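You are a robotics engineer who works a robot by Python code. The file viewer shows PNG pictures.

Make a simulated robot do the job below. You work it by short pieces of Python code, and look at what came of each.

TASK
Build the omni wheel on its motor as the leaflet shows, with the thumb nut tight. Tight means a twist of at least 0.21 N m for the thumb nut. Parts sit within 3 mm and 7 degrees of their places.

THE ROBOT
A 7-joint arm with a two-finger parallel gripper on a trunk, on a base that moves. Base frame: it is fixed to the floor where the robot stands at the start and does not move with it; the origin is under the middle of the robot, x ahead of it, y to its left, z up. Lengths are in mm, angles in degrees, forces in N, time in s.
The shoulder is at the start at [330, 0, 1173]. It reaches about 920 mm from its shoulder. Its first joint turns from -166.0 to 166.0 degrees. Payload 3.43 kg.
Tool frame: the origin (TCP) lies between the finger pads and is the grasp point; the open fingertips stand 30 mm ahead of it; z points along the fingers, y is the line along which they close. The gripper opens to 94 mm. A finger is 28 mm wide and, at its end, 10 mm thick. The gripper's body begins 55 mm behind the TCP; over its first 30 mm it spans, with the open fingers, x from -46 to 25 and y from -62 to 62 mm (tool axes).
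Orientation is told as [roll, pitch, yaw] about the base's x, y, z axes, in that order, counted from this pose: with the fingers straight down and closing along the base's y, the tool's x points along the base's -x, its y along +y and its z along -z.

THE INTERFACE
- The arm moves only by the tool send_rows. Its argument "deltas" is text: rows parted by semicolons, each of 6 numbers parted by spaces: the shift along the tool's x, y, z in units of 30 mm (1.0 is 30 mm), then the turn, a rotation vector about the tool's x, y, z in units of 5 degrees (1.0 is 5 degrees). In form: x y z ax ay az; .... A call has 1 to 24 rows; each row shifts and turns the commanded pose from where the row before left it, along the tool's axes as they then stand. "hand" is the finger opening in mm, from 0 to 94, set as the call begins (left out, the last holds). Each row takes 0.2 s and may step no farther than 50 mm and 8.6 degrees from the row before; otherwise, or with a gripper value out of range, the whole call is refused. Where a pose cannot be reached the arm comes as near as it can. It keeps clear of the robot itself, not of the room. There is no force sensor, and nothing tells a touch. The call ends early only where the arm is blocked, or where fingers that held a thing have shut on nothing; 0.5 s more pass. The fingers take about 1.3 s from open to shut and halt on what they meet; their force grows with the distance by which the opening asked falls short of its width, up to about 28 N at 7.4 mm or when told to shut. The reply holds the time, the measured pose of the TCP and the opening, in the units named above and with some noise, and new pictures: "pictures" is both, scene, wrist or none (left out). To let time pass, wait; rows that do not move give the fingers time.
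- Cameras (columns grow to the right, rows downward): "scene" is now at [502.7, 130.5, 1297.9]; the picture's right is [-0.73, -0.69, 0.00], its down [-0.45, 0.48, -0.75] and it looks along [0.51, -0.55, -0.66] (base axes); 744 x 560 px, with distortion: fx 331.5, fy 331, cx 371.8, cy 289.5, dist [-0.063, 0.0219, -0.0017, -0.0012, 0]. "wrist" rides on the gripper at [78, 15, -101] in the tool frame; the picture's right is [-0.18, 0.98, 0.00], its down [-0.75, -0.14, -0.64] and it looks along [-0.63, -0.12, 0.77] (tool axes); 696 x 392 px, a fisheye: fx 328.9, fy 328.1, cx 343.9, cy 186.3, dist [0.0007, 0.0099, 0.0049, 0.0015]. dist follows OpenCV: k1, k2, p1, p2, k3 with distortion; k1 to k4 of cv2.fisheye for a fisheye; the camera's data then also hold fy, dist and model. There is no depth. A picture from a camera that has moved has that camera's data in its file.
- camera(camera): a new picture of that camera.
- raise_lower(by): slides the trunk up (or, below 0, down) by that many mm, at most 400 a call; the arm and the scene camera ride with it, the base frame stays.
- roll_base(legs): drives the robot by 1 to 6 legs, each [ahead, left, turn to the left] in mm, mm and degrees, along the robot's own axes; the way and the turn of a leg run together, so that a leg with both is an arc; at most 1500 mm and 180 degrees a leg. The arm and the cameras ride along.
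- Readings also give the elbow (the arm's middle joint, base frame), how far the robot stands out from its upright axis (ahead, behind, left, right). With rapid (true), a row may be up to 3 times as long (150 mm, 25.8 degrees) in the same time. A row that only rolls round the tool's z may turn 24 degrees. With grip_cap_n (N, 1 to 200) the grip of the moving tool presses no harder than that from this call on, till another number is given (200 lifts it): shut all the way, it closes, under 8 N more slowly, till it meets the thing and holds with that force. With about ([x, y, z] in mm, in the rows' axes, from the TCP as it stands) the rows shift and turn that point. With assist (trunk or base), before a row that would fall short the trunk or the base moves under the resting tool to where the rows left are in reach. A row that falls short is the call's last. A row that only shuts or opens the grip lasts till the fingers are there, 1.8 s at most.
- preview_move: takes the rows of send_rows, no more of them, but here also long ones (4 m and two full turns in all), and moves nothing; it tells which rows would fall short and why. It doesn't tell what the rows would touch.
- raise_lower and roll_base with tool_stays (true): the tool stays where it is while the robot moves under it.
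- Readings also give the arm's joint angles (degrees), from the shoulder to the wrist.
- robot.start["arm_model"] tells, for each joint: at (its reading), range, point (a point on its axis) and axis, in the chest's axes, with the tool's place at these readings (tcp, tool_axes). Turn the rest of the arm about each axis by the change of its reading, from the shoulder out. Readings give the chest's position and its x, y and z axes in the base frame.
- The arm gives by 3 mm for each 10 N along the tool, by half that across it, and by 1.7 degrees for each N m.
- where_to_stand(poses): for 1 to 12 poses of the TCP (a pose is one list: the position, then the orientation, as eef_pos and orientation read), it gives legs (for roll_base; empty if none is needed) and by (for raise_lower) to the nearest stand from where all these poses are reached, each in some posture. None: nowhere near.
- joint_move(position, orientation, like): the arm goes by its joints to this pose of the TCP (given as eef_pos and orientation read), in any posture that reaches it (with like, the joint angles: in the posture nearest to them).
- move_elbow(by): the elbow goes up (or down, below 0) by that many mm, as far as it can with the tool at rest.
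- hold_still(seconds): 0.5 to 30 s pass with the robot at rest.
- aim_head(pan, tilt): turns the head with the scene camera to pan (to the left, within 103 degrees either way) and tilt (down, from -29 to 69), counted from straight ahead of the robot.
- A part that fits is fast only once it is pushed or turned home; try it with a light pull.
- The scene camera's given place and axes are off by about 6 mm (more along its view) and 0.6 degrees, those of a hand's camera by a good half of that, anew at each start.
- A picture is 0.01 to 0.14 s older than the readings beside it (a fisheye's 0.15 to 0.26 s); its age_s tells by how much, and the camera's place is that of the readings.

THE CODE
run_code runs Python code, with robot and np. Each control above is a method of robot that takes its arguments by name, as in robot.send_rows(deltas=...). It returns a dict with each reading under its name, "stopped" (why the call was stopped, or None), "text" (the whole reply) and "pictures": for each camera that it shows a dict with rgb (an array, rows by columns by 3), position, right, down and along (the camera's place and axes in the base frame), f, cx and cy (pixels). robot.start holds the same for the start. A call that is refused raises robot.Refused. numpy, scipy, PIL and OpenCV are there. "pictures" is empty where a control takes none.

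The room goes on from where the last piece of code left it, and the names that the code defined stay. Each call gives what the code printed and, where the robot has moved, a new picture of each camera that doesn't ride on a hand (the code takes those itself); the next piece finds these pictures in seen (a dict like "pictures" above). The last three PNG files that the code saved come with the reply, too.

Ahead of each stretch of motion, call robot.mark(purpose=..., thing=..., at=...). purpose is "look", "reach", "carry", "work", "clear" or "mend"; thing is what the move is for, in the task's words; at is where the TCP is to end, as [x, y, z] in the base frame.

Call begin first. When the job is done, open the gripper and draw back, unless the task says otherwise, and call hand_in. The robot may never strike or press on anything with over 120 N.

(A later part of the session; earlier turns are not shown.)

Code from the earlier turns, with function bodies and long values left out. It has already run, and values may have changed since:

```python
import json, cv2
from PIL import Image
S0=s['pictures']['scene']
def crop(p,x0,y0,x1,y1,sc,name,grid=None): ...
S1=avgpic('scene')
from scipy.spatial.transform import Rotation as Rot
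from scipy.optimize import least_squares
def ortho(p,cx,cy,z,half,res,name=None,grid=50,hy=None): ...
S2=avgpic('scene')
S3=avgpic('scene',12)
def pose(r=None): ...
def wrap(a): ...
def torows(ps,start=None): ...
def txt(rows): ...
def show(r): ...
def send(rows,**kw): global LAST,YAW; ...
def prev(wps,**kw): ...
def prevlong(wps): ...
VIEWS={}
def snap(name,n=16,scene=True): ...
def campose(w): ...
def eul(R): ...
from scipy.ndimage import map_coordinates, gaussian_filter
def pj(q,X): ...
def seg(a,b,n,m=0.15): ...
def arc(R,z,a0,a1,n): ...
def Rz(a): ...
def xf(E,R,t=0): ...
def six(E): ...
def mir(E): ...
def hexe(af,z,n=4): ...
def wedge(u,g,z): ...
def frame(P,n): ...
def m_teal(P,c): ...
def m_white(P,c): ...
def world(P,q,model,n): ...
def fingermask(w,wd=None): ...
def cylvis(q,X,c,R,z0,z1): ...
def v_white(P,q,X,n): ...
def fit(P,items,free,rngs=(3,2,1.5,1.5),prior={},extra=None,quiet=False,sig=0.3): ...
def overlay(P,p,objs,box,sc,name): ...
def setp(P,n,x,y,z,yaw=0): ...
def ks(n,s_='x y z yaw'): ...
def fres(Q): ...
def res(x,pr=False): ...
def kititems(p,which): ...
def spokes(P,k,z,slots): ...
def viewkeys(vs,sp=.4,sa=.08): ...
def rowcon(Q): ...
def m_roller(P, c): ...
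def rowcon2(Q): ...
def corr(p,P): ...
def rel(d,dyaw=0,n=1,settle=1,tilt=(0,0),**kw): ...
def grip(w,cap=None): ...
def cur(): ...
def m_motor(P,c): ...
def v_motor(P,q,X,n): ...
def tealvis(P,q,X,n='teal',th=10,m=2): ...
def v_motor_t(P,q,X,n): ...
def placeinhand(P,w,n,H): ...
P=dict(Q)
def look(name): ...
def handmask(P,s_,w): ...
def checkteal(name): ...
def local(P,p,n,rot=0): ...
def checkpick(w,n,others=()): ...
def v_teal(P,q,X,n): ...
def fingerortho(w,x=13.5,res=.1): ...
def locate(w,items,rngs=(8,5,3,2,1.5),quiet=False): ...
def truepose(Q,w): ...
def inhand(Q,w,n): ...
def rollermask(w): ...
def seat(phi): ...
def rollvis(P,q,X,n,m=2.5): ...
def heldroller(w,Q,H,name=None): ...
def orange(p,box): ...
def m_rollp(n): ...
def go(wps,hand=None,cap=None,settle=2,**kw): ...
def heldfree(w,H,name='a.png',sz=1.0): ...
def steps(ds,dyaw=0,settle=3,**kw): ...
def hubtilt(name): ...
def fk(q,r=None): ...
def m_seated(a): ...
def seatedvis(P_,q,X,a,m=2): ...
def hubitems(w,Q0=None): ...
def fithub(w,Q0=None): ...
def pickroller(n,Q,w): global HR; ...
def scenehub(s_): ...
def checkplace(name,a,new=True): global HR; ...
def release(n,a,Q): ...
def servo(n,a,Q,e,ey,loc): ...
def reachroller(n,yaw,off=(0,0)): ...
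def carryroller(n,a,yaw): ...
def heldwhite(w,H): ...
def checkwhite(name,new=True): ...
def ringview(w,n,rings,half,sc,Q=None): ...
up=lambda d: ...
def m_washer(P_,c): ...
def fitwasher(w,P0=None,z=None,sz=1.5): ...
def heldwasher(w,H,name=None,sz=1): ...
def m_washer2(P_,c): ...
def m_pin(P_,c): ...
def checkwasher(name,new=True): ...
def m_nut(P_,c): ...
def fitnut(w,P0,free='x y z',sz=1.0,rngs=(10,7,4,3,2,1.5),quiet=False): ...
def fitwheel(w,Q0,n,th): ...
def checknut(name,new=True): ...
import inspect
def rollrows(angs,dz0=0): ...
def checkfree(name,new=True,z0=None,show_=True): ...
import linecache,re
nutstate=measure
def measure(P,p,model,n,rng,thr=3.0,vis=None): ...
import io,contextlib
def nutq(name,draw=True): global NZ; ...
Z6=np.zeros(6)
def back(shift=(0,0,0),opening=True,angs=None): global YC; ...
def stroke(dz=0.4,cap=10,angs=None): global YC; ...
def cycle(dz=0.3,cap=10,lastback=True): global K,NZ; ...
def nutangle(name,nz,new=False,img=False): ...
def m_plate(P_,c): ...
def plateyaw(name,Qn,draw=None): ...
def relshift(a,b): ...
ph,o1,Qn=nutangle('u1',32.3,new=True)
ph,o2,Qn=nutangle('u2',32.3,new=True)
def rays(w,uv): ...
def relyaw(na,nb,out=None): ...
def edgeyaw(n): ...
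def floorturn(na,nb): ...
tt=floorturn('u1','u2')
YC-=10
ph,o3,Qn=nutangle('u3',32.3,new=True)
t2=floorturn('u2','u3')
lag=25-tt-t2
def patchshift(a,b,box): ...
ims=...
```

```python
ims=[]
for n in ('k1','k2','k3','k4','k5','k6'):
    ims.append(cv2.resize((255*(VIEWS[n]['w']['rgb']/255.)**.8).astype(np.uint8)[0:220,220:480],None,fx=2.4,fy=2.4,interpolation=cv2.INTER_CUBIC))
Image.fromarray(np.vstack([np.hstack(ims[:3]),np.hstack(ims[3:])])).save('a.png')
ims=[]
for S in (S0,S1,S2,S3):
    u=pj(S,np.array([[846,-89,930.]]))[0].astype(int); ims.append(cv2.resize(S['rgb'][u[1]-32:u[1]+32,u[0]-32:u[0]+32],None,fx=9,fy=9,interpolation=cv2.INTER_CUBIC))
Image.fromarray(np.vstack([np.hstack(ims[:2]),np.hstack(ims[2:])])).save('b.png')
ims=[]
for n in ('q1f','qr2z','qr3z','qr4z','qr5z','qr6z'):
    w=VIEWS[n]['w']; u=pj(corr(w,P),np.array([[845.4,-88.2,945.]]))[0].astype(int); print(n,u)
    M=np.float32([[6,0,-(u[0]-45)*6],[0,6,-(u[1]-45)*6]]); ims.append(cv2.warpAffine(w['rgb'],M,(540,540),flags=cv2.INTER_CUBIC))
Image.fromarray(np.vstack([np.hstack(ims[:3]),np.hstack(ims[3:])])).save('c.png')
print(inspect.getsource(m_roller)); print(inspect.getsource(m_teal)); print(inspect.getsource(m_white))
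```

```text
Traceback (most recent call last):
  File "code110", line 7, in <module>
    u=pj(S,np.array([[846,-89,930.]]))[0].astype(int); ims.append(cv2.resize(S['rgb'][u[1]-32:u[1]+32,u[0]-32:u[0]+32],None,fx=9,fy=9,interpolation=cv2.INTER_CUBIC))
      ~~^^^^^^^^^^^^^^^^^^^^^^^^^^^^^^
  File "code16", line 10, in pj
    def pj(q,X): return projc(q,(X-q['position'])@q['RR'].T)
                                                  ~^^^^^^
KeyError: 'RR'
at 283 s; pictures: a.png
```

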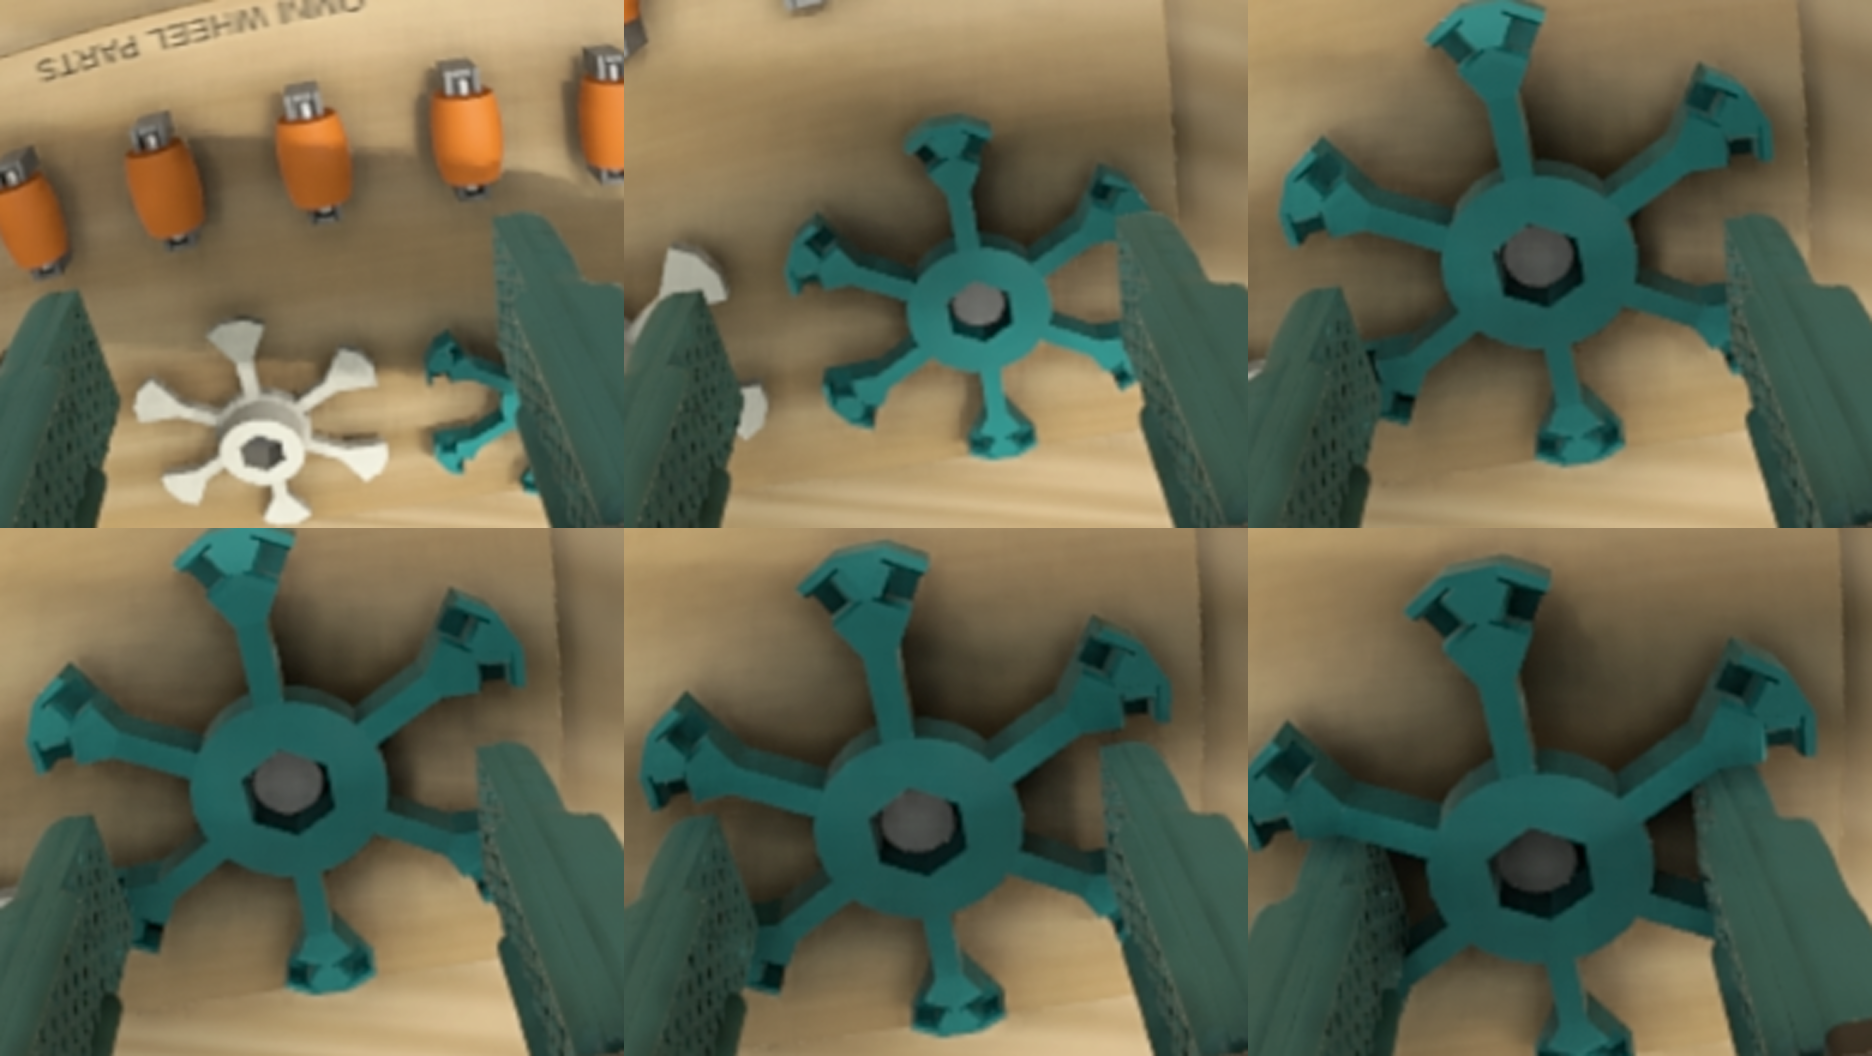

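```python
ims=[]
for n in ('g1','g2','g3','g4','g5','g6'):
    w=VIEWS[n]['w']; u=pj(corr(w,P),np.array([[845.4,-88.2,940.]]))[0].astype(int); print(n,u)
    M=np.float32([[6,0,-(u[0]-45)*6],[0,6,-(u[1]-45)*6]]); ims.append(cv2.warpAffine(w['rgb'],M,(540,540),flags=cv2.INTER_CUBIC))
Image.fromarray(np.vstack([np.hstack(ims[:3]),np.hstack(ims[3:])])).save('b.png')
ims=[]
for n in ('q1f','qr2z','qr3z','qr4z','qr5z','qr6z'):
    w=VIEWS[n]['w']; u=pj(corr(w,P),np.array([[845.4,-88.2,945.]]))[0].astype(int); print(n,u)
    M=np.float32([[6,0,-(u[0]-45)*6],[0,6,-(u[1]-45)*6]]); ims.append(cv2.warpAffine(w['rgb'],M,(540,540),flags=cv2.INTER_CUBIC))
Image.fromarray(np.vstack([np.hstack(ims[:3]),np.hstack(ims[3:])])).save('c.png')
print({k:round(float(v),2) for k,v in P.items() if '.' not in k})
```

```text
g1 [419  40]
g2 [337 115]
g3 [341 118]
g4 [337 127]
g5 [341 151]
g6 [341 151]
q1f [246 154]
qr2z [445 123]
qr3z [240 154]
qr4z [443 126]
qr5z [242 153]
qr6z [443 122]
{'wtx': 0.49, 'wty': 2.04, 'wtz': 5.06, 'wrx': -0.15, 'wry': 0.25, 'wrz': 0.12, 'stx': 1.67, 'sty': 1.86, 'stz': -5.03, 'srx': 0.4, 'sry': 0.19, 'srz': -0.01, 'thw': 2.91, 'tg': 15.63, 'tRo': 54.66, 'tR': 20.02, 'tAF': 17.35, 'hhw': 3.01, 'hg': 15.55, 'hRo': 54.79, 'hR': 17.01, 'hH': 13.16, 'hAF': 17.13, 'waR': 16.06, 'nR': 14.92, 'nr': 4.2, 'rL': 15.08, 'rR': 11.92, 'rk': 2.33, 'fx': 13.33, 'fy': 0.48, 'fz': 29.31, 'pa': 55.06, 'pb': 74.53, 'pz': -86.11, 'pyaw': 0.29, 'mAF': 14.98, 'mfR': 14.82, 'mfz': -27.8, 'mpR': 2.89, 'mpz': 18.81, 'sz': -3.45, 'nA': 0.28}
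at 283 s; pictures: b.png, c.png
```

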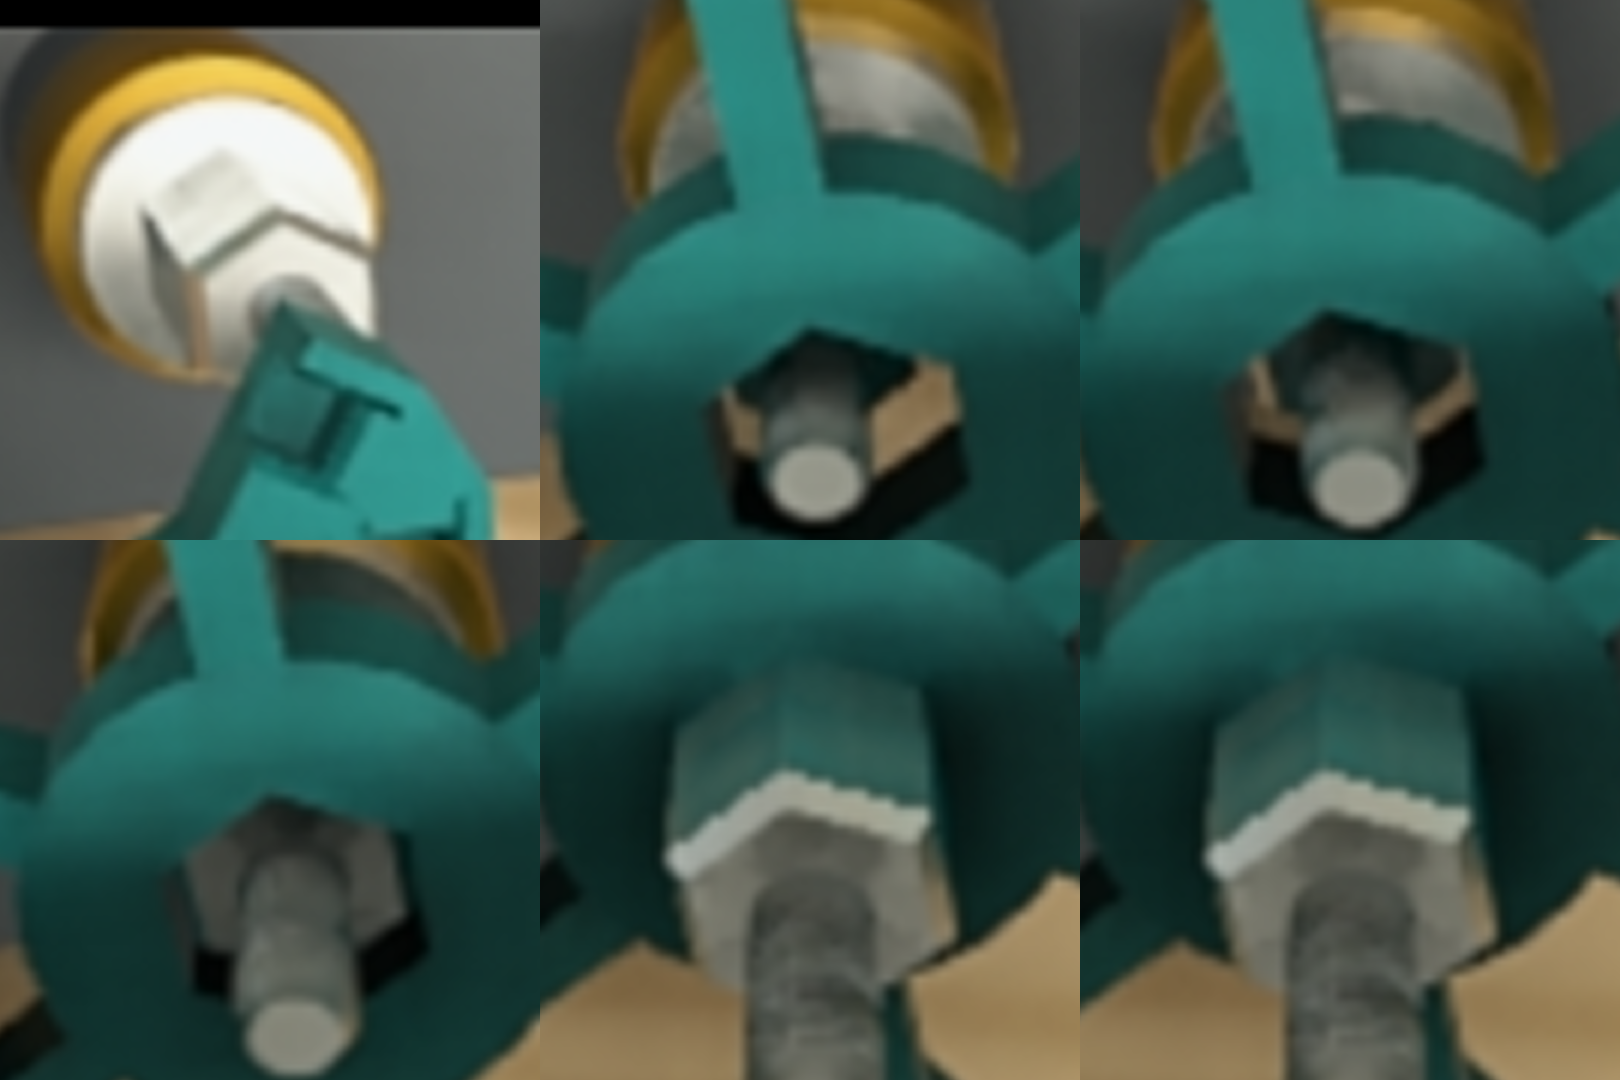

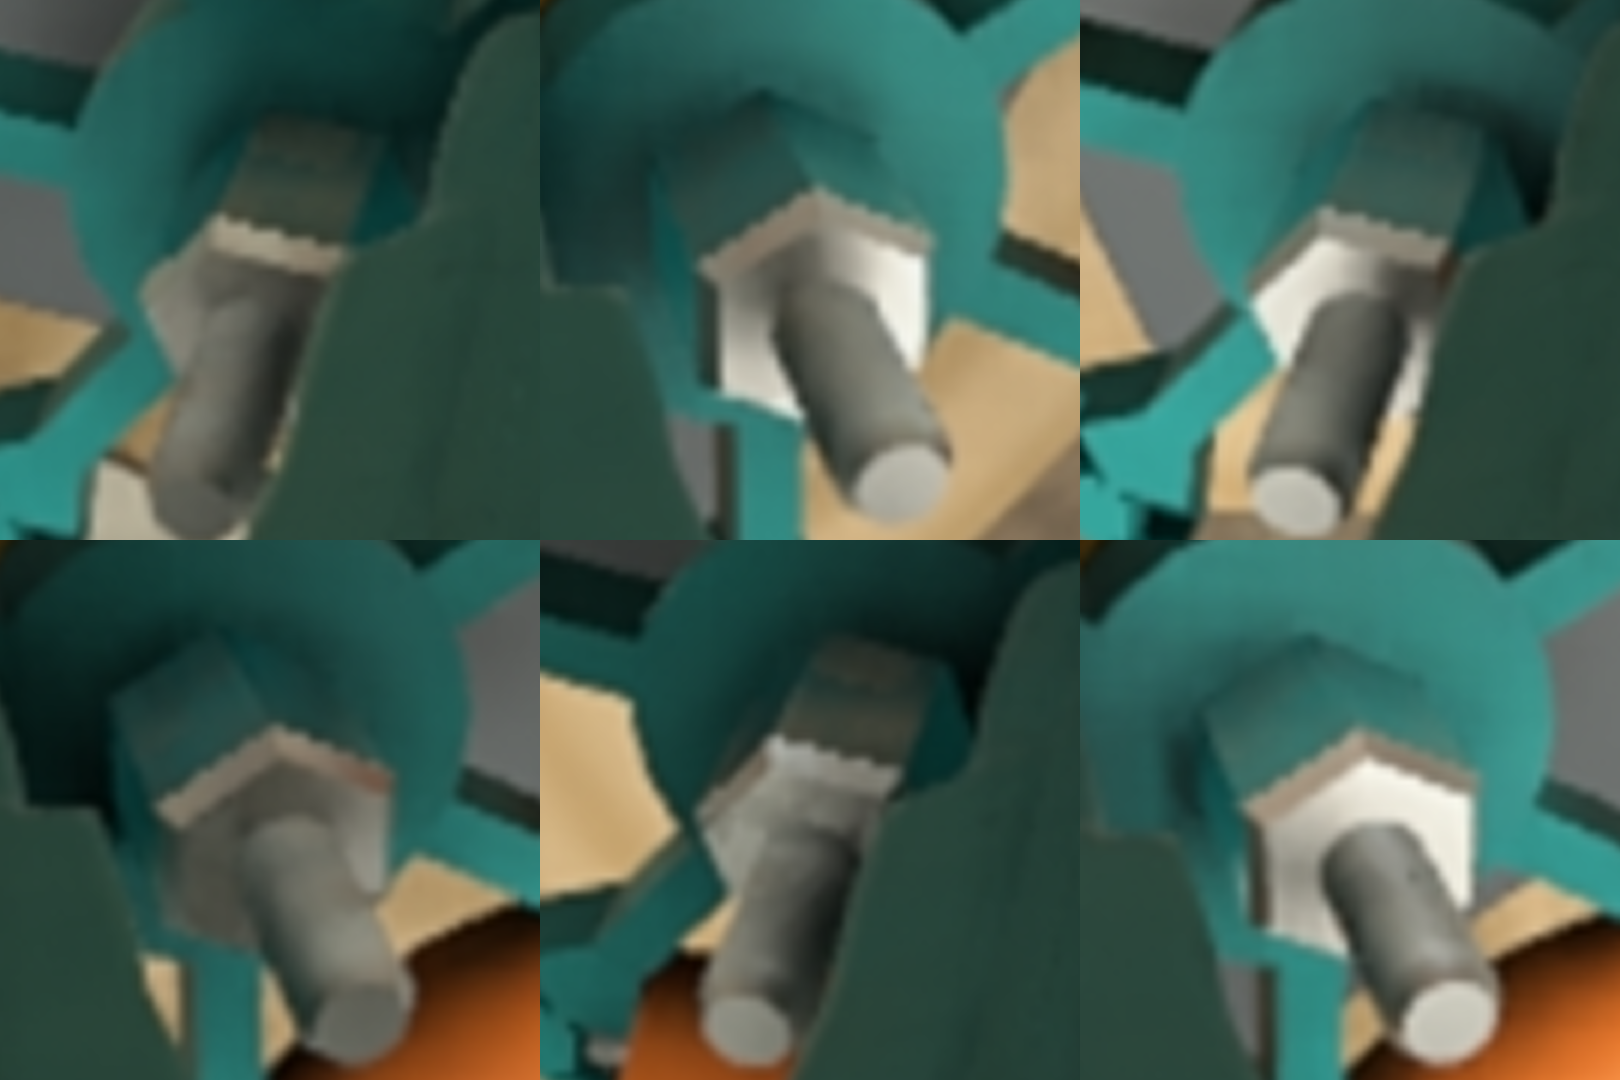

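```python
def m_hextop(P_,c): return np.vstack([hexe(15.0,0,9),hexe(17.0,-1.2,9)])
for n in ('g6','q1f','qr2z','qr3z','qr4z','qr5z','qr6z'):
    w=VIEWS[n]['w']; yaw=eul(campose(w)[1])[2]; o=Rz(yaw)@[1.55,0,0]
    Q=dict(P); setp(Q,'teal',845.4+o[0],-88.2+o[1],932.4,-11)
    def vt(P_,q,X,nm): return cylvis(q,X,(P_['teal.x'],P_['teal.y']),11,P_['teal.z'],P_['teal.z']+37)&(np.hypot(X[:,0]-P_['teal.x'],X[:,1]-P_['teal.y'])>15)
    Q=fit(Q,[(w,m_teal,'teal',vt)],ks('teal'),rngs=(7,5,3,2,1.5),prior={'teal.z':(932.4,1.5)},quiet=True)
    setp(Q,'hex',Q['teal.x'],Q['teal.y'],Q['teal.z']+18.1,-10.5); Q['hex.a']=Q['hex.b']=0
    def vh(P_,q,X,nm): return cylvis(q,X,(P_['hex.x'],P_['hex.y']),4.8,P_['hex.z'],P_['hex.z']+19.5)
    Q=fit(Q,[(w,m_hextop,'hex',vh)],ks('hex','x y yaw'),rngs=(1.5,1,1),quiet=True)
    setp(Q,'plate',Q['teal.x'],Q['teal.y'],Q['teal.z']-68,-10.1); Q['plate.a']=Q['plate.b']=0
    def vp(P_,q,X,nm): return cylvis(q,X,(P_['teal.x'],P_['teal.y']),58,P_['teal.z']-15,P_['teal.z']+9)
    Q=fit(Q,[(w,m_plate,'plate',vp)],ks('plate'),rngs=(5,3,2,1.5),prior={'plate.x':(Q['plate.x'],.3),'plate.y':(Q['plate.y'],.3),'plate.z':(Q['plate.z'],1)},quiet=True)
    print(n,'teal-plate %.2f hex-plate %.2f plate %.2f'%(Q['teal.yaw']-Q['plate.yaw'],Q['hex.yaw']-Q['plate.yaw'],Q['plate.yaw']))
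def rollers(name,nz=32.3):
    buf=io.StringIO()
    with contextlib.redirect_stdout(buf): Qn=nutstate(name,new=False,draw=False,nz=nz)[0]; Qp=plateyaw(name,Qn)
    w=VIEWS[name]['w']; c=frame(Qn,'white')[1]; q=corr(w,Qn); out=[]; Q=dict(Qn); its=[]
    for k,a in enumerate(range(30,360,60)):
        A=Qn['white.yaw']+a; X=c+Rz(A)@[44,0,-8.25]
        if np.dot((X-c)[:2],(q['position']-c)[:2])<-1500: continue
        nm='ro%d'%k; setp(Q,nm,*X,A+90); Q[nm+'.a']=Q[nm+'.b']=0
        def vis2(P_,q,X,nm): return cylvis(q,X,c[:2],19,c[2],c[2]+33)
        Q=fit(Q,[(w,m_roller,nm,vis2)],ks(nm,'x y yaw'),rngs=(3,2,1.5),prior={nm+'.x':(X[0],3),nm+'.y':(X[1],3),nm+'.yaw':(A+90,5)},quiet=True); its.append((m_roller,nm))
        d=frame(Q,nm)[1]-c; e1=Rz(-A)@d-[44,0,-8.25]; e2=Rz(-Qp['plate.yaw']-a)@d-[44,0,-8.25]
        print('  ',name,'roller at',a,'vs hub',e1[:2],'vs plate',e2[:2],'yaw vs hub %.1f'%(Q[nm+'.yaw']-A-90))
    overlay(Q,w,its,(200,0,500,220),4,'a.png')
for n in ('t6','t8','u1','u2','u3'): rollers(n)
```

```text
g6 teal-plate -0.24 hex-plate -0.58 plate -10.13
q1f teal-plate 1.18 hex-plate 2.26 plate -10.06
qr2z teal-plate -0.24 hex-plate -1.94 plate -9.60
qr3z teal-plate 0.32 hex-plate -1.05 plate -10.53
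qr4z teal-plate -1.09 hex-plate -0.25 plate -10.08
qr5z teal-plate -1.29 hex-plate -0.14 plate -10.04
qr6z teal-plate -1.44 hex-plate -1.01 plate -10.42
   t6 roller at 90 vs hub [0.29 1.04] vs plate [ 0.3  -0.45] yaw vs hub 1.1
   t6 roller at 150 vs hub [-0.2  -0.02] vs plate [-0.23 -1.49] yaw vs hub 0.3
   t6 roller at 210 vs hub [0.1  0.06] vs plate [ 0.08 -1.42] yaw vs hub 1.4
   t6 roller at 270 vs hub [ 0.2  -1.06] vs plate [ 0.14 -2.55] yaw vs hub -1.2
   t8 roller at 90 vs hub [0.45 1.18] vs plate [ 0.46 -0.85] yaw vs hub 1.4
   t8 roller at 150 vs hub [-0.08 -0.28] vs plate [-0.14 -2.28] yaw vs hub 0.8
   t8 roller at 210 vs hub [-0.09  0.34] vs plate [-0.12 -1.67] yaw vs hub 0.6
   t8 roller at 270 vs hub [ 0.42 -0.99] vs plate [ 0.33 -3.02] yaw vs hub -1.0
   u1 roller at 150 vs hub [-0.04  0.94] vs plate [-0.05 -1.28] yaw vs hub 1.2
   u1 roller at 210 vs hub [-0.08  0.26] vs plate [-0.13 -1.95] yaw vs hub 0.7
   u1 roller at 270 vs hub [0.14 0.25] vs plate [ 0.1  -1.97] yaw vs hub -0.6
   u1 roller at 330 vs hub [-0.11  0.14] vs plate [-0.16 -2.08] yaw vs hub 0.5
   u2 roller at 150 vs hub [-0.06  0.59] vs plate [-0.1  -1.89] yaw vs hub 2.0
   u2 roller at 210 vs hub [-0.17  0.48] vs plate [-0.21 -1.98] yaw vs hub 0.4
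   u2 roller at 270 vs hub [0.17 0.08] vs plate [ 0.1 -2.4] yaw vs hub 0.4
   u2 roller at 330 vs hub [-0.14 -0.63] vs plate [-0.24 -3.1 ] yaw vs hub -0.7
   u3 roller at 150 vs hub [-0.03 -0.08] vs plate [-0.13 -2.86] yaw vs hub 0.9
   u3 roller at 210 vs hub [-0.27  0.55] vs plate [-0.33 -2.22] yaw vs hub 0.4
   u3 roller at 270 vs hub [0.13 0.13] vs plate [ 0.05 -2.66] yaw vs hub 0.5
   u3 roller at 330 vs hub [-0.29 -0.58] vs plate [-0.41 -3.35] yaw vs hub 0.5
at 283 s; pictures: a.png
```

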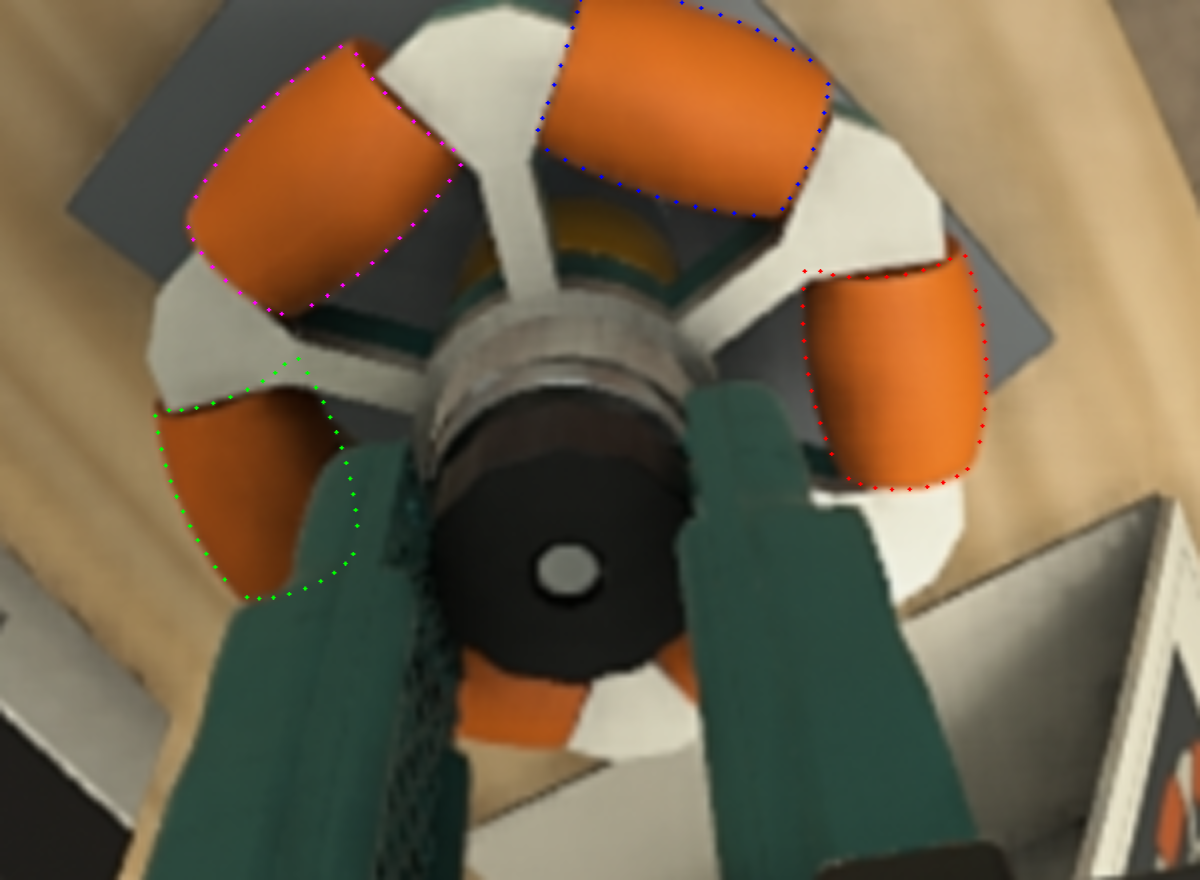

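```python
robot.mark(purpose='mend',thing='thumb nut',at=[845.4,-87.7,990])
send(rollrows([-4,-8,-14,-16,-10,-3]),hand=0,grip_cap_n=200); YC+=55
robot.mark(purpose='mend',thing='white hub half',at=[845.4,-87.7,976.5])
dn=lambda d:np.array([0,0,d/30.,0,0,0])
send([Z6,dn(4),dn(6),dn(3),Z6],hand=45)
ph,o1,Qn=nutangle('v1',32.4,new=True); Qp=plateyaw('v1',Qn,'a.png'); print(YC)
crop((255*(VIEWS['v1']['w']['rgb']/255.)**.7).astype(np.uint8),200,0,500,220,4,'b.png')
```

```text
t 284.0 pos [845.7, -87.9, 990.0] ori [0.0, -0.1, 98.9] w 28.3 q [-100.2, 85.3, 106.7, 107.5, 99.9, 75.6, 61.8] elbow [511.5, -80.6, 1282.6] chest [477.4, -448.1, 1323.7]  
t 285.6 pos [846.1, -89.3, 978.5] ori [0.1, 0.0, 99.3] w 45.2 q [-99.7, 84.3, 107.7, 106.5, 100.9, 74.8, 61.3] elbow [514.1, -78.6, 1278.2] chest [477.3, -448.1, 1323.7]  
v1 corner at 25.04 (mod 30; base), rel hand 15.65, rel white 8.17, amp 0.27 R 14.69 | hand yaw 99.39 white yaw -13.13 hand-white 112.52 nz 32.86 [  0.83   0.12 -40.91]
   v1 plate yaw -10.01, white-plate -3.12, hand-plate 109.40 [ -0.07   0.01 -74.55]
99.2
at 286 s; pictures: scene, a.png, b.png
```

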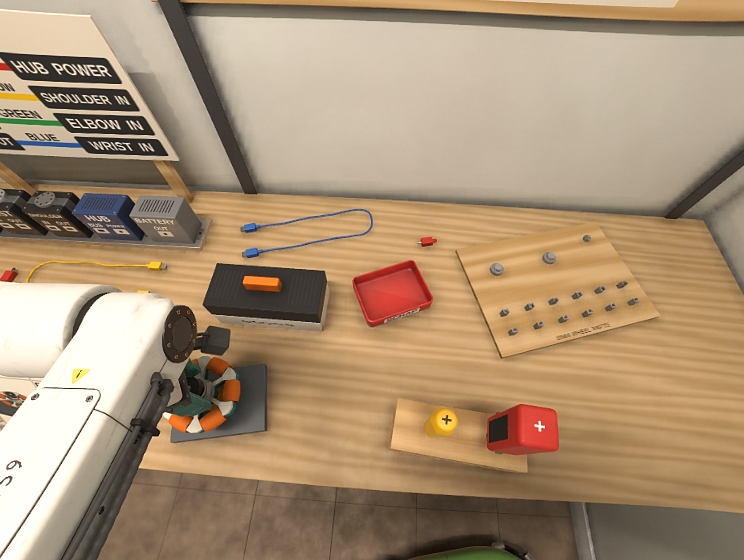

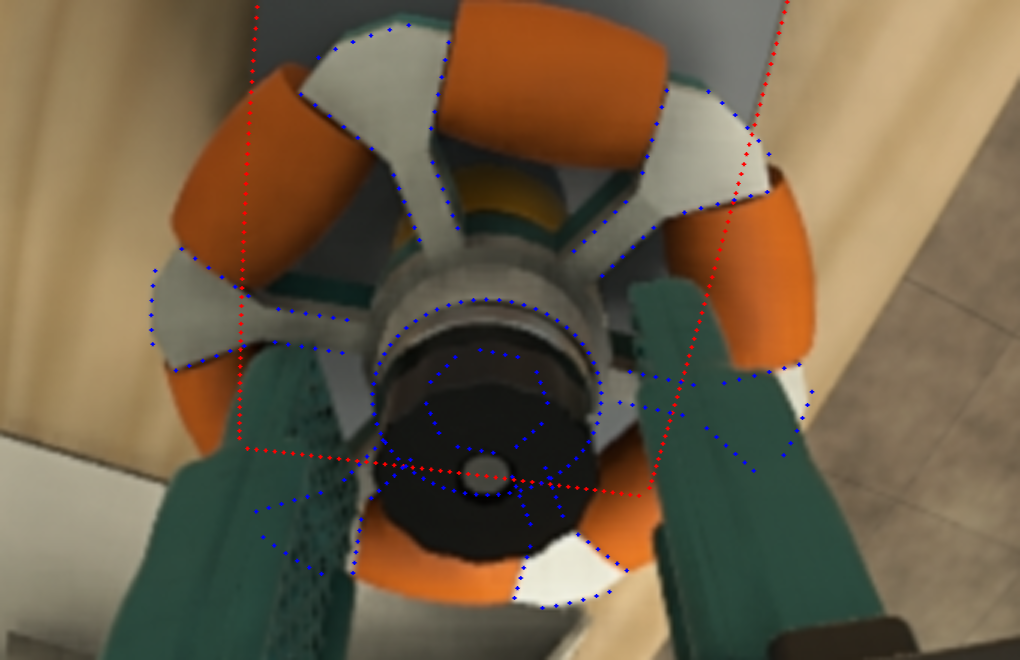

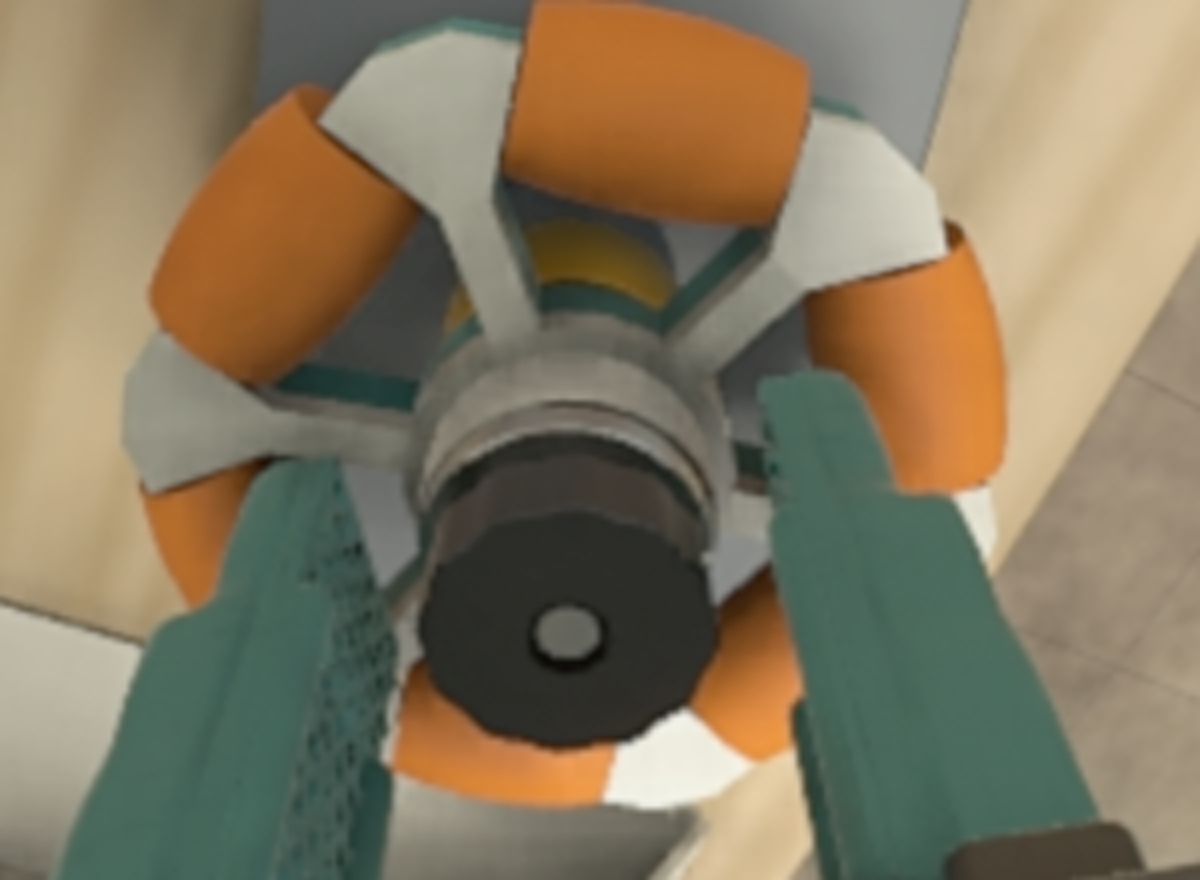

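```python
robot.mark(purpose='mend',thing='white hub half',at=[845.6,-88.2,976])
send([dn(1.5),dn(.7),Z6,Z6,Z6]+rollrows([-1.2,-1.8,-1.2])+[Z6],hand=0,grip_cap_n=14); YC+=4.2
ph,o1,Qn=nutangle('v2',32.6,new=True); Qp=plateyaw('v2',Qn,'b.png'); print(YC)
rollers('v2')
relshift(VIEWS['v1']['s'],VIEWS['v2']['s'])
```

```text
t 287.9 pos [844.3, -86.9, 974.7] ori [-0.1, 0.0, 103.2] w 30.8 q [-99.9, 83.9, 107.8, 106.3, 101.2, 74.8, 57.6] elbow [512.1, -81.2, 1271.1] chest [477.3, -448.0, 1323.7]  
v2 corner at 24.85 (mod 30; base), rel hand 11.57, rel white 8.11, amp 0.24 R 14.72 | hand yaw 103.28 white yaw -13.26 hand-white 116.54 nz 32.98 [  0.22   0.3  -37.66]
   v2 plate yaw -9.96, white-plate -3.30, hand-plate 113.24 [  0.08  -0.01 -73.12]
103.4
   v2 roller at 30 vs hub [-0.08 -1.08] vs plate [-0.21 -3.6 ] yaw vs hub -1.4
   v2 roller at 210 vs hub [-0.27  0.45] vs plate [-0.32 -2.07] yaw vs hub 1.3
   v2 roller at 270 vs hub [ 0.12 -0.24] vs plate [ 0.03 -2.78] yaw vs hub 0.8
   v2 roller at 330 vs hub [-0.1  -0.06] vs plate [-0.17 -2.59] yaw vs hub 0.8
plate_far (0.26,0.37) plate_near (-0.01,-0.02) plate_left (0.02,0.02) rack (0.03,-0.01) box (0.09,0.01)
at 288 s; pictures: scene, b.png, a.png
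```

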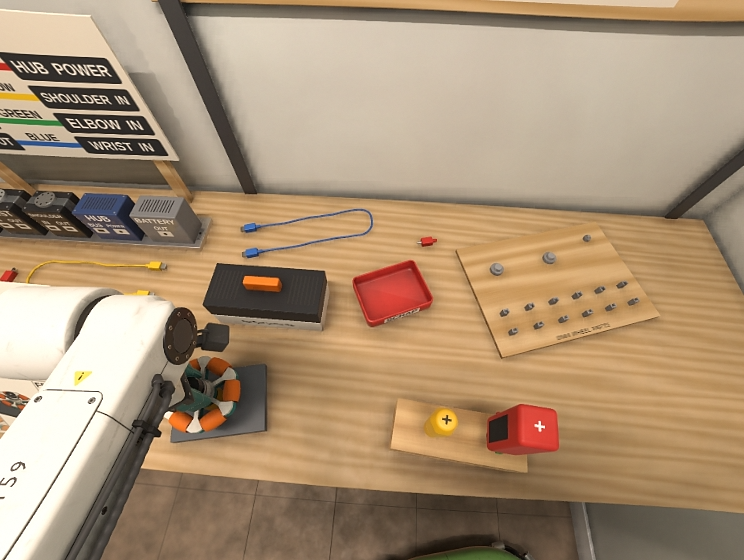

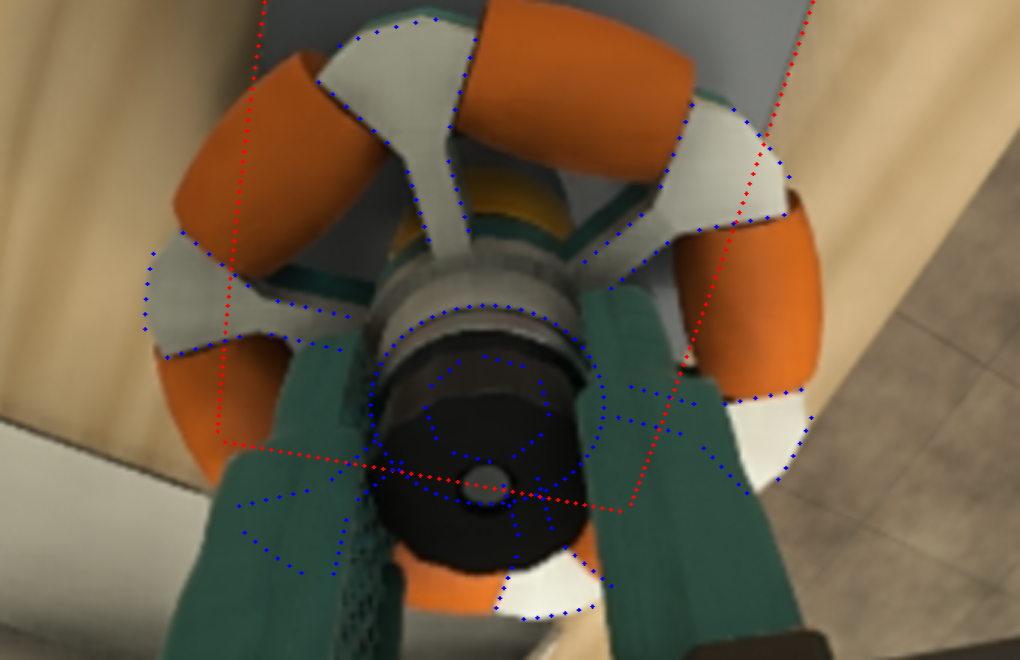

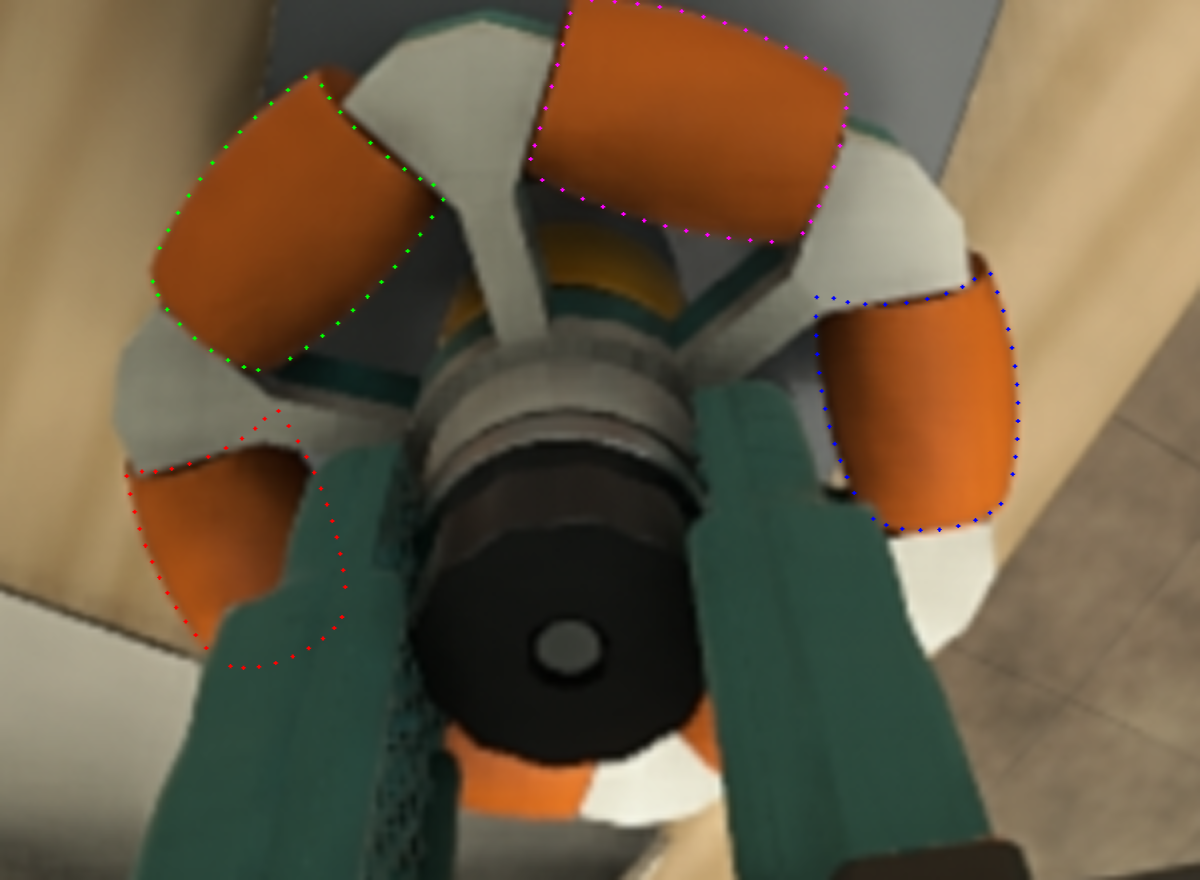

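```python
for n in ('w2b','w3','w4','w5','w6','w7','w8','w9','x3','x4','x5','x6','x7','x8','x9','k6','g1','g5'):
    print(n,VIEWS[n]['w']['width'],VIEWS[n]['w']['tcp'])
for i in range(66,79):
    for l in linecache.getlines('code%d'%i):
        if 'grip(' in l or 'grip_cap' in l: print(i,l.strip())
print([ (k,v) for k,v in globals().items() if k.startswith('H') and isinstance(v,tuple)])
ims=[cv2.resize((255*(VIEWS[n]['w']['rgb']/255.)**.55).astype(np.uint8)[60:220,270:420],None,fx=5,fy=5,interpolation=cv2.INTER_CUBIC) for n in ('w8','v2')]
Image.fromarray(np.hstack(ims)).save('a.png')
```

```text
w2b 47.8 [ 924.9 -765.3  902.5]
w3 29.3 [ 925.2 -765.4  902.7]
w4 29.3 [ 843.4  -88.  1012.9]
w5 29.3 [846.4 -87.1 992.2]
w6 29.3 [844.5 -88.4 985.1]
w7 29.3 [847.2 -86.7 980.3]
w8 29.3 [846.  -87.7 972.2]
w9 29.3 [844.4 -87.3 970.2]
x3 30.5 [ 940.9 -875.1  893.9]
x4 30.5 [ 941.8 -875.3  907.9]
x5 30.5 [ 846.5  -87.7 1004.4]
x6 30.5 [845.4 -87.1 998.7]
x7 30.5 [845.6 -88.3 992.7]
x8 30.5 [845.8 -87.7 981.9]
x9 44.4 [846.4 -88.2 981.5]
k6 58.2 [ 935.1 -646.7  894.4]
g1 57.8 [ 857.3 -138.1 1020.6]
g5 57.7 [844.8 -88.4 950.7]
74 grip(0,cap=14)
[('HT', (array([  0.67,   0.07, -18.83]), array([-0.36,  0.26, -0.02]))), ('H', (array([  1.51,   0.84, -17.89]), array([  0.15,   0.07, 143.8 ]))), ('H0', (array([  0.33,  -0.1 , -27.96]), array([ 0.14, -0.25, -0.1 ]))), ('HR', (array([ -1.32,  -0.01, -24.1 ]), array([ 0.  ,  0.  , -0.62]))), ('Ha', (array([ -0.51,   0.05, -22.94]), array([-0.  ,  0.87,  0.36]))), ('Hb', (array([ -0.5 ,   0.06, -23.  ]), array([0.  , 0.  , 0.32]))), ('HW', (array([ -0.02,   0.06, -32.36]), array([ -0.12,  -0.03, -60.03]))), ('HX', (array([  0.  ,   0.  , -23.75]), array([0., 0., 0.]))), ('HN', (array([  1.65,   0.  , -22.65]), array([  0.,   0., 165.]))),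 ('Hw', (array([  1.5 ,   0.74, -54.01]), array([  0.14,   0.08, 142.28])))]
at 288 s; pictures: a.png
```

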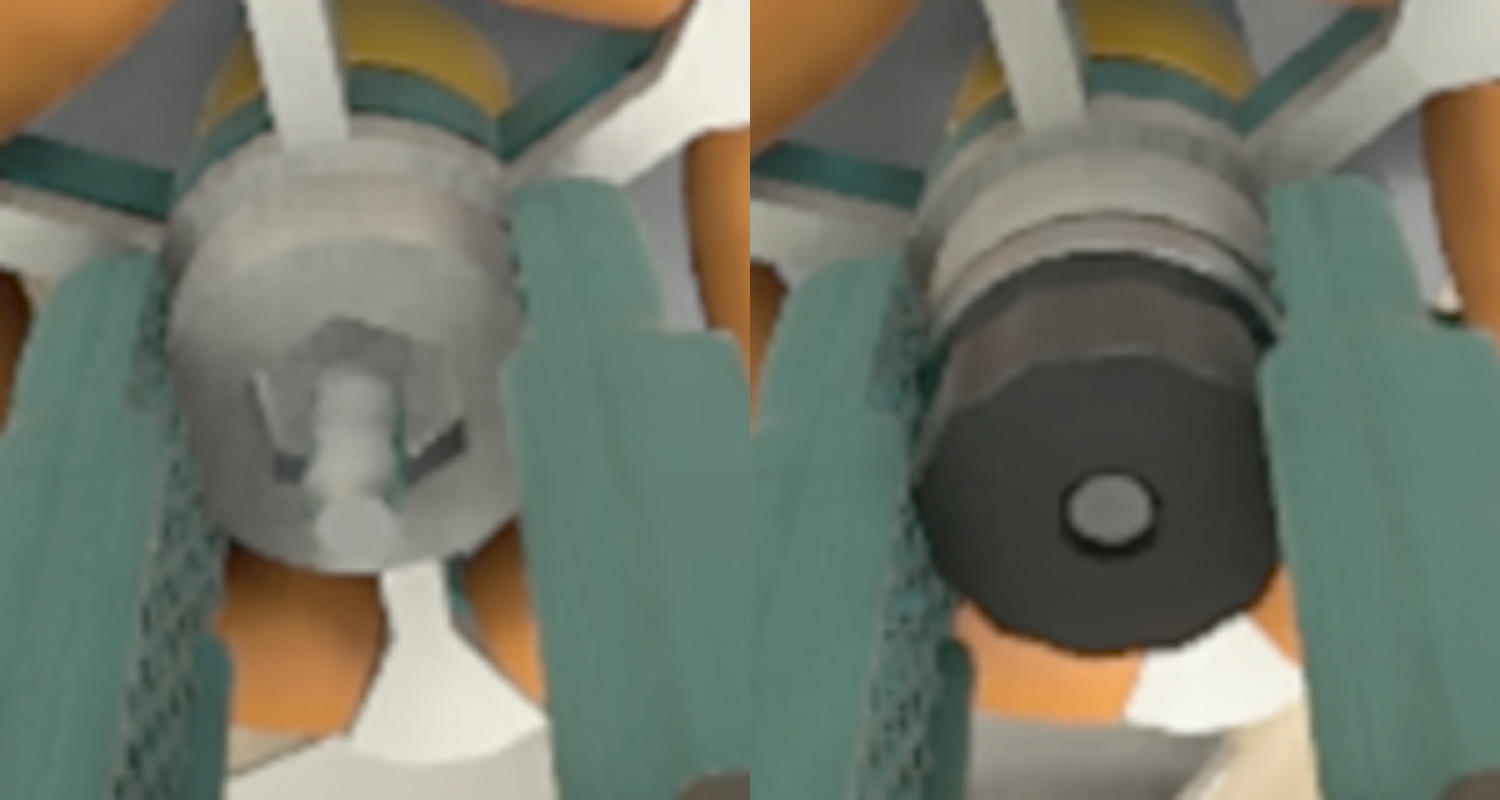

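```python
robot.mark(purpose='mend',thing='white hub half',at=[845.4,-88,975])
send(rollrows([-3,-5,-3,-1])+[Z6]); YC+=12
ph,o1,Qn=nutangle('v3',32.6,new=True); Qp=plateyaw('v3',Qn,'b.png'); print(YC)
rollers('v3')
relshift(VIEWS['v1']['s'],VIEWS['v3']['s'])
```

```text
t 289.2 pos [844.2, -87.0, 974.7] ori [0.0, 0.0, 115.0] w 31.7 q [-100.1, 83.3, 107.3, 106.3, 101.5, 75.4, 46.1] elbow [514.0, -81.7, 1268.5] chest [477.2, -448.0, 1323.7]  
v3 corner at 25.52 (mod 30; base), rel hand 0.49, rel white 7.94, amp 0.30 R 14.73 | hand yaw 115.03 white yaw -12.42 hand-white 127.46 nz 33.14 [  0.45   0.23 -37.84]
   v3 plate yaw -9.86, white-plate -2.56, hand-plate 124.90 [  0.05  -0.07 -73.35]
115.4
   v3 roller at 30 vs hub [ 0.04 -1.04] vs plate [-0.05 -3.  ] yaw vs hub -1.5
   v3 roller at 210 vs hub [-0.24  0.81] vs plate [-0.25 -1.15] yaw vs hub 1.0
   v3 roller at 270 vs hub [ 0.17 -0.05] vs plate [ 0.12 -2.02] yaw vs hub -0.2
   v3 roller at 330 vs hub [-0.1  -0.09] vs plate [-0.15 -2.05] yaw vs hub 0.9
plate_far (0.34,0.60) plate_near (-0.05,-0.02) plate_left (-0.00,-0.08) rack (0.00,-0.09) box (0.01,-0.02)
at 289 s; pictures: scene, b.png, a.png
```

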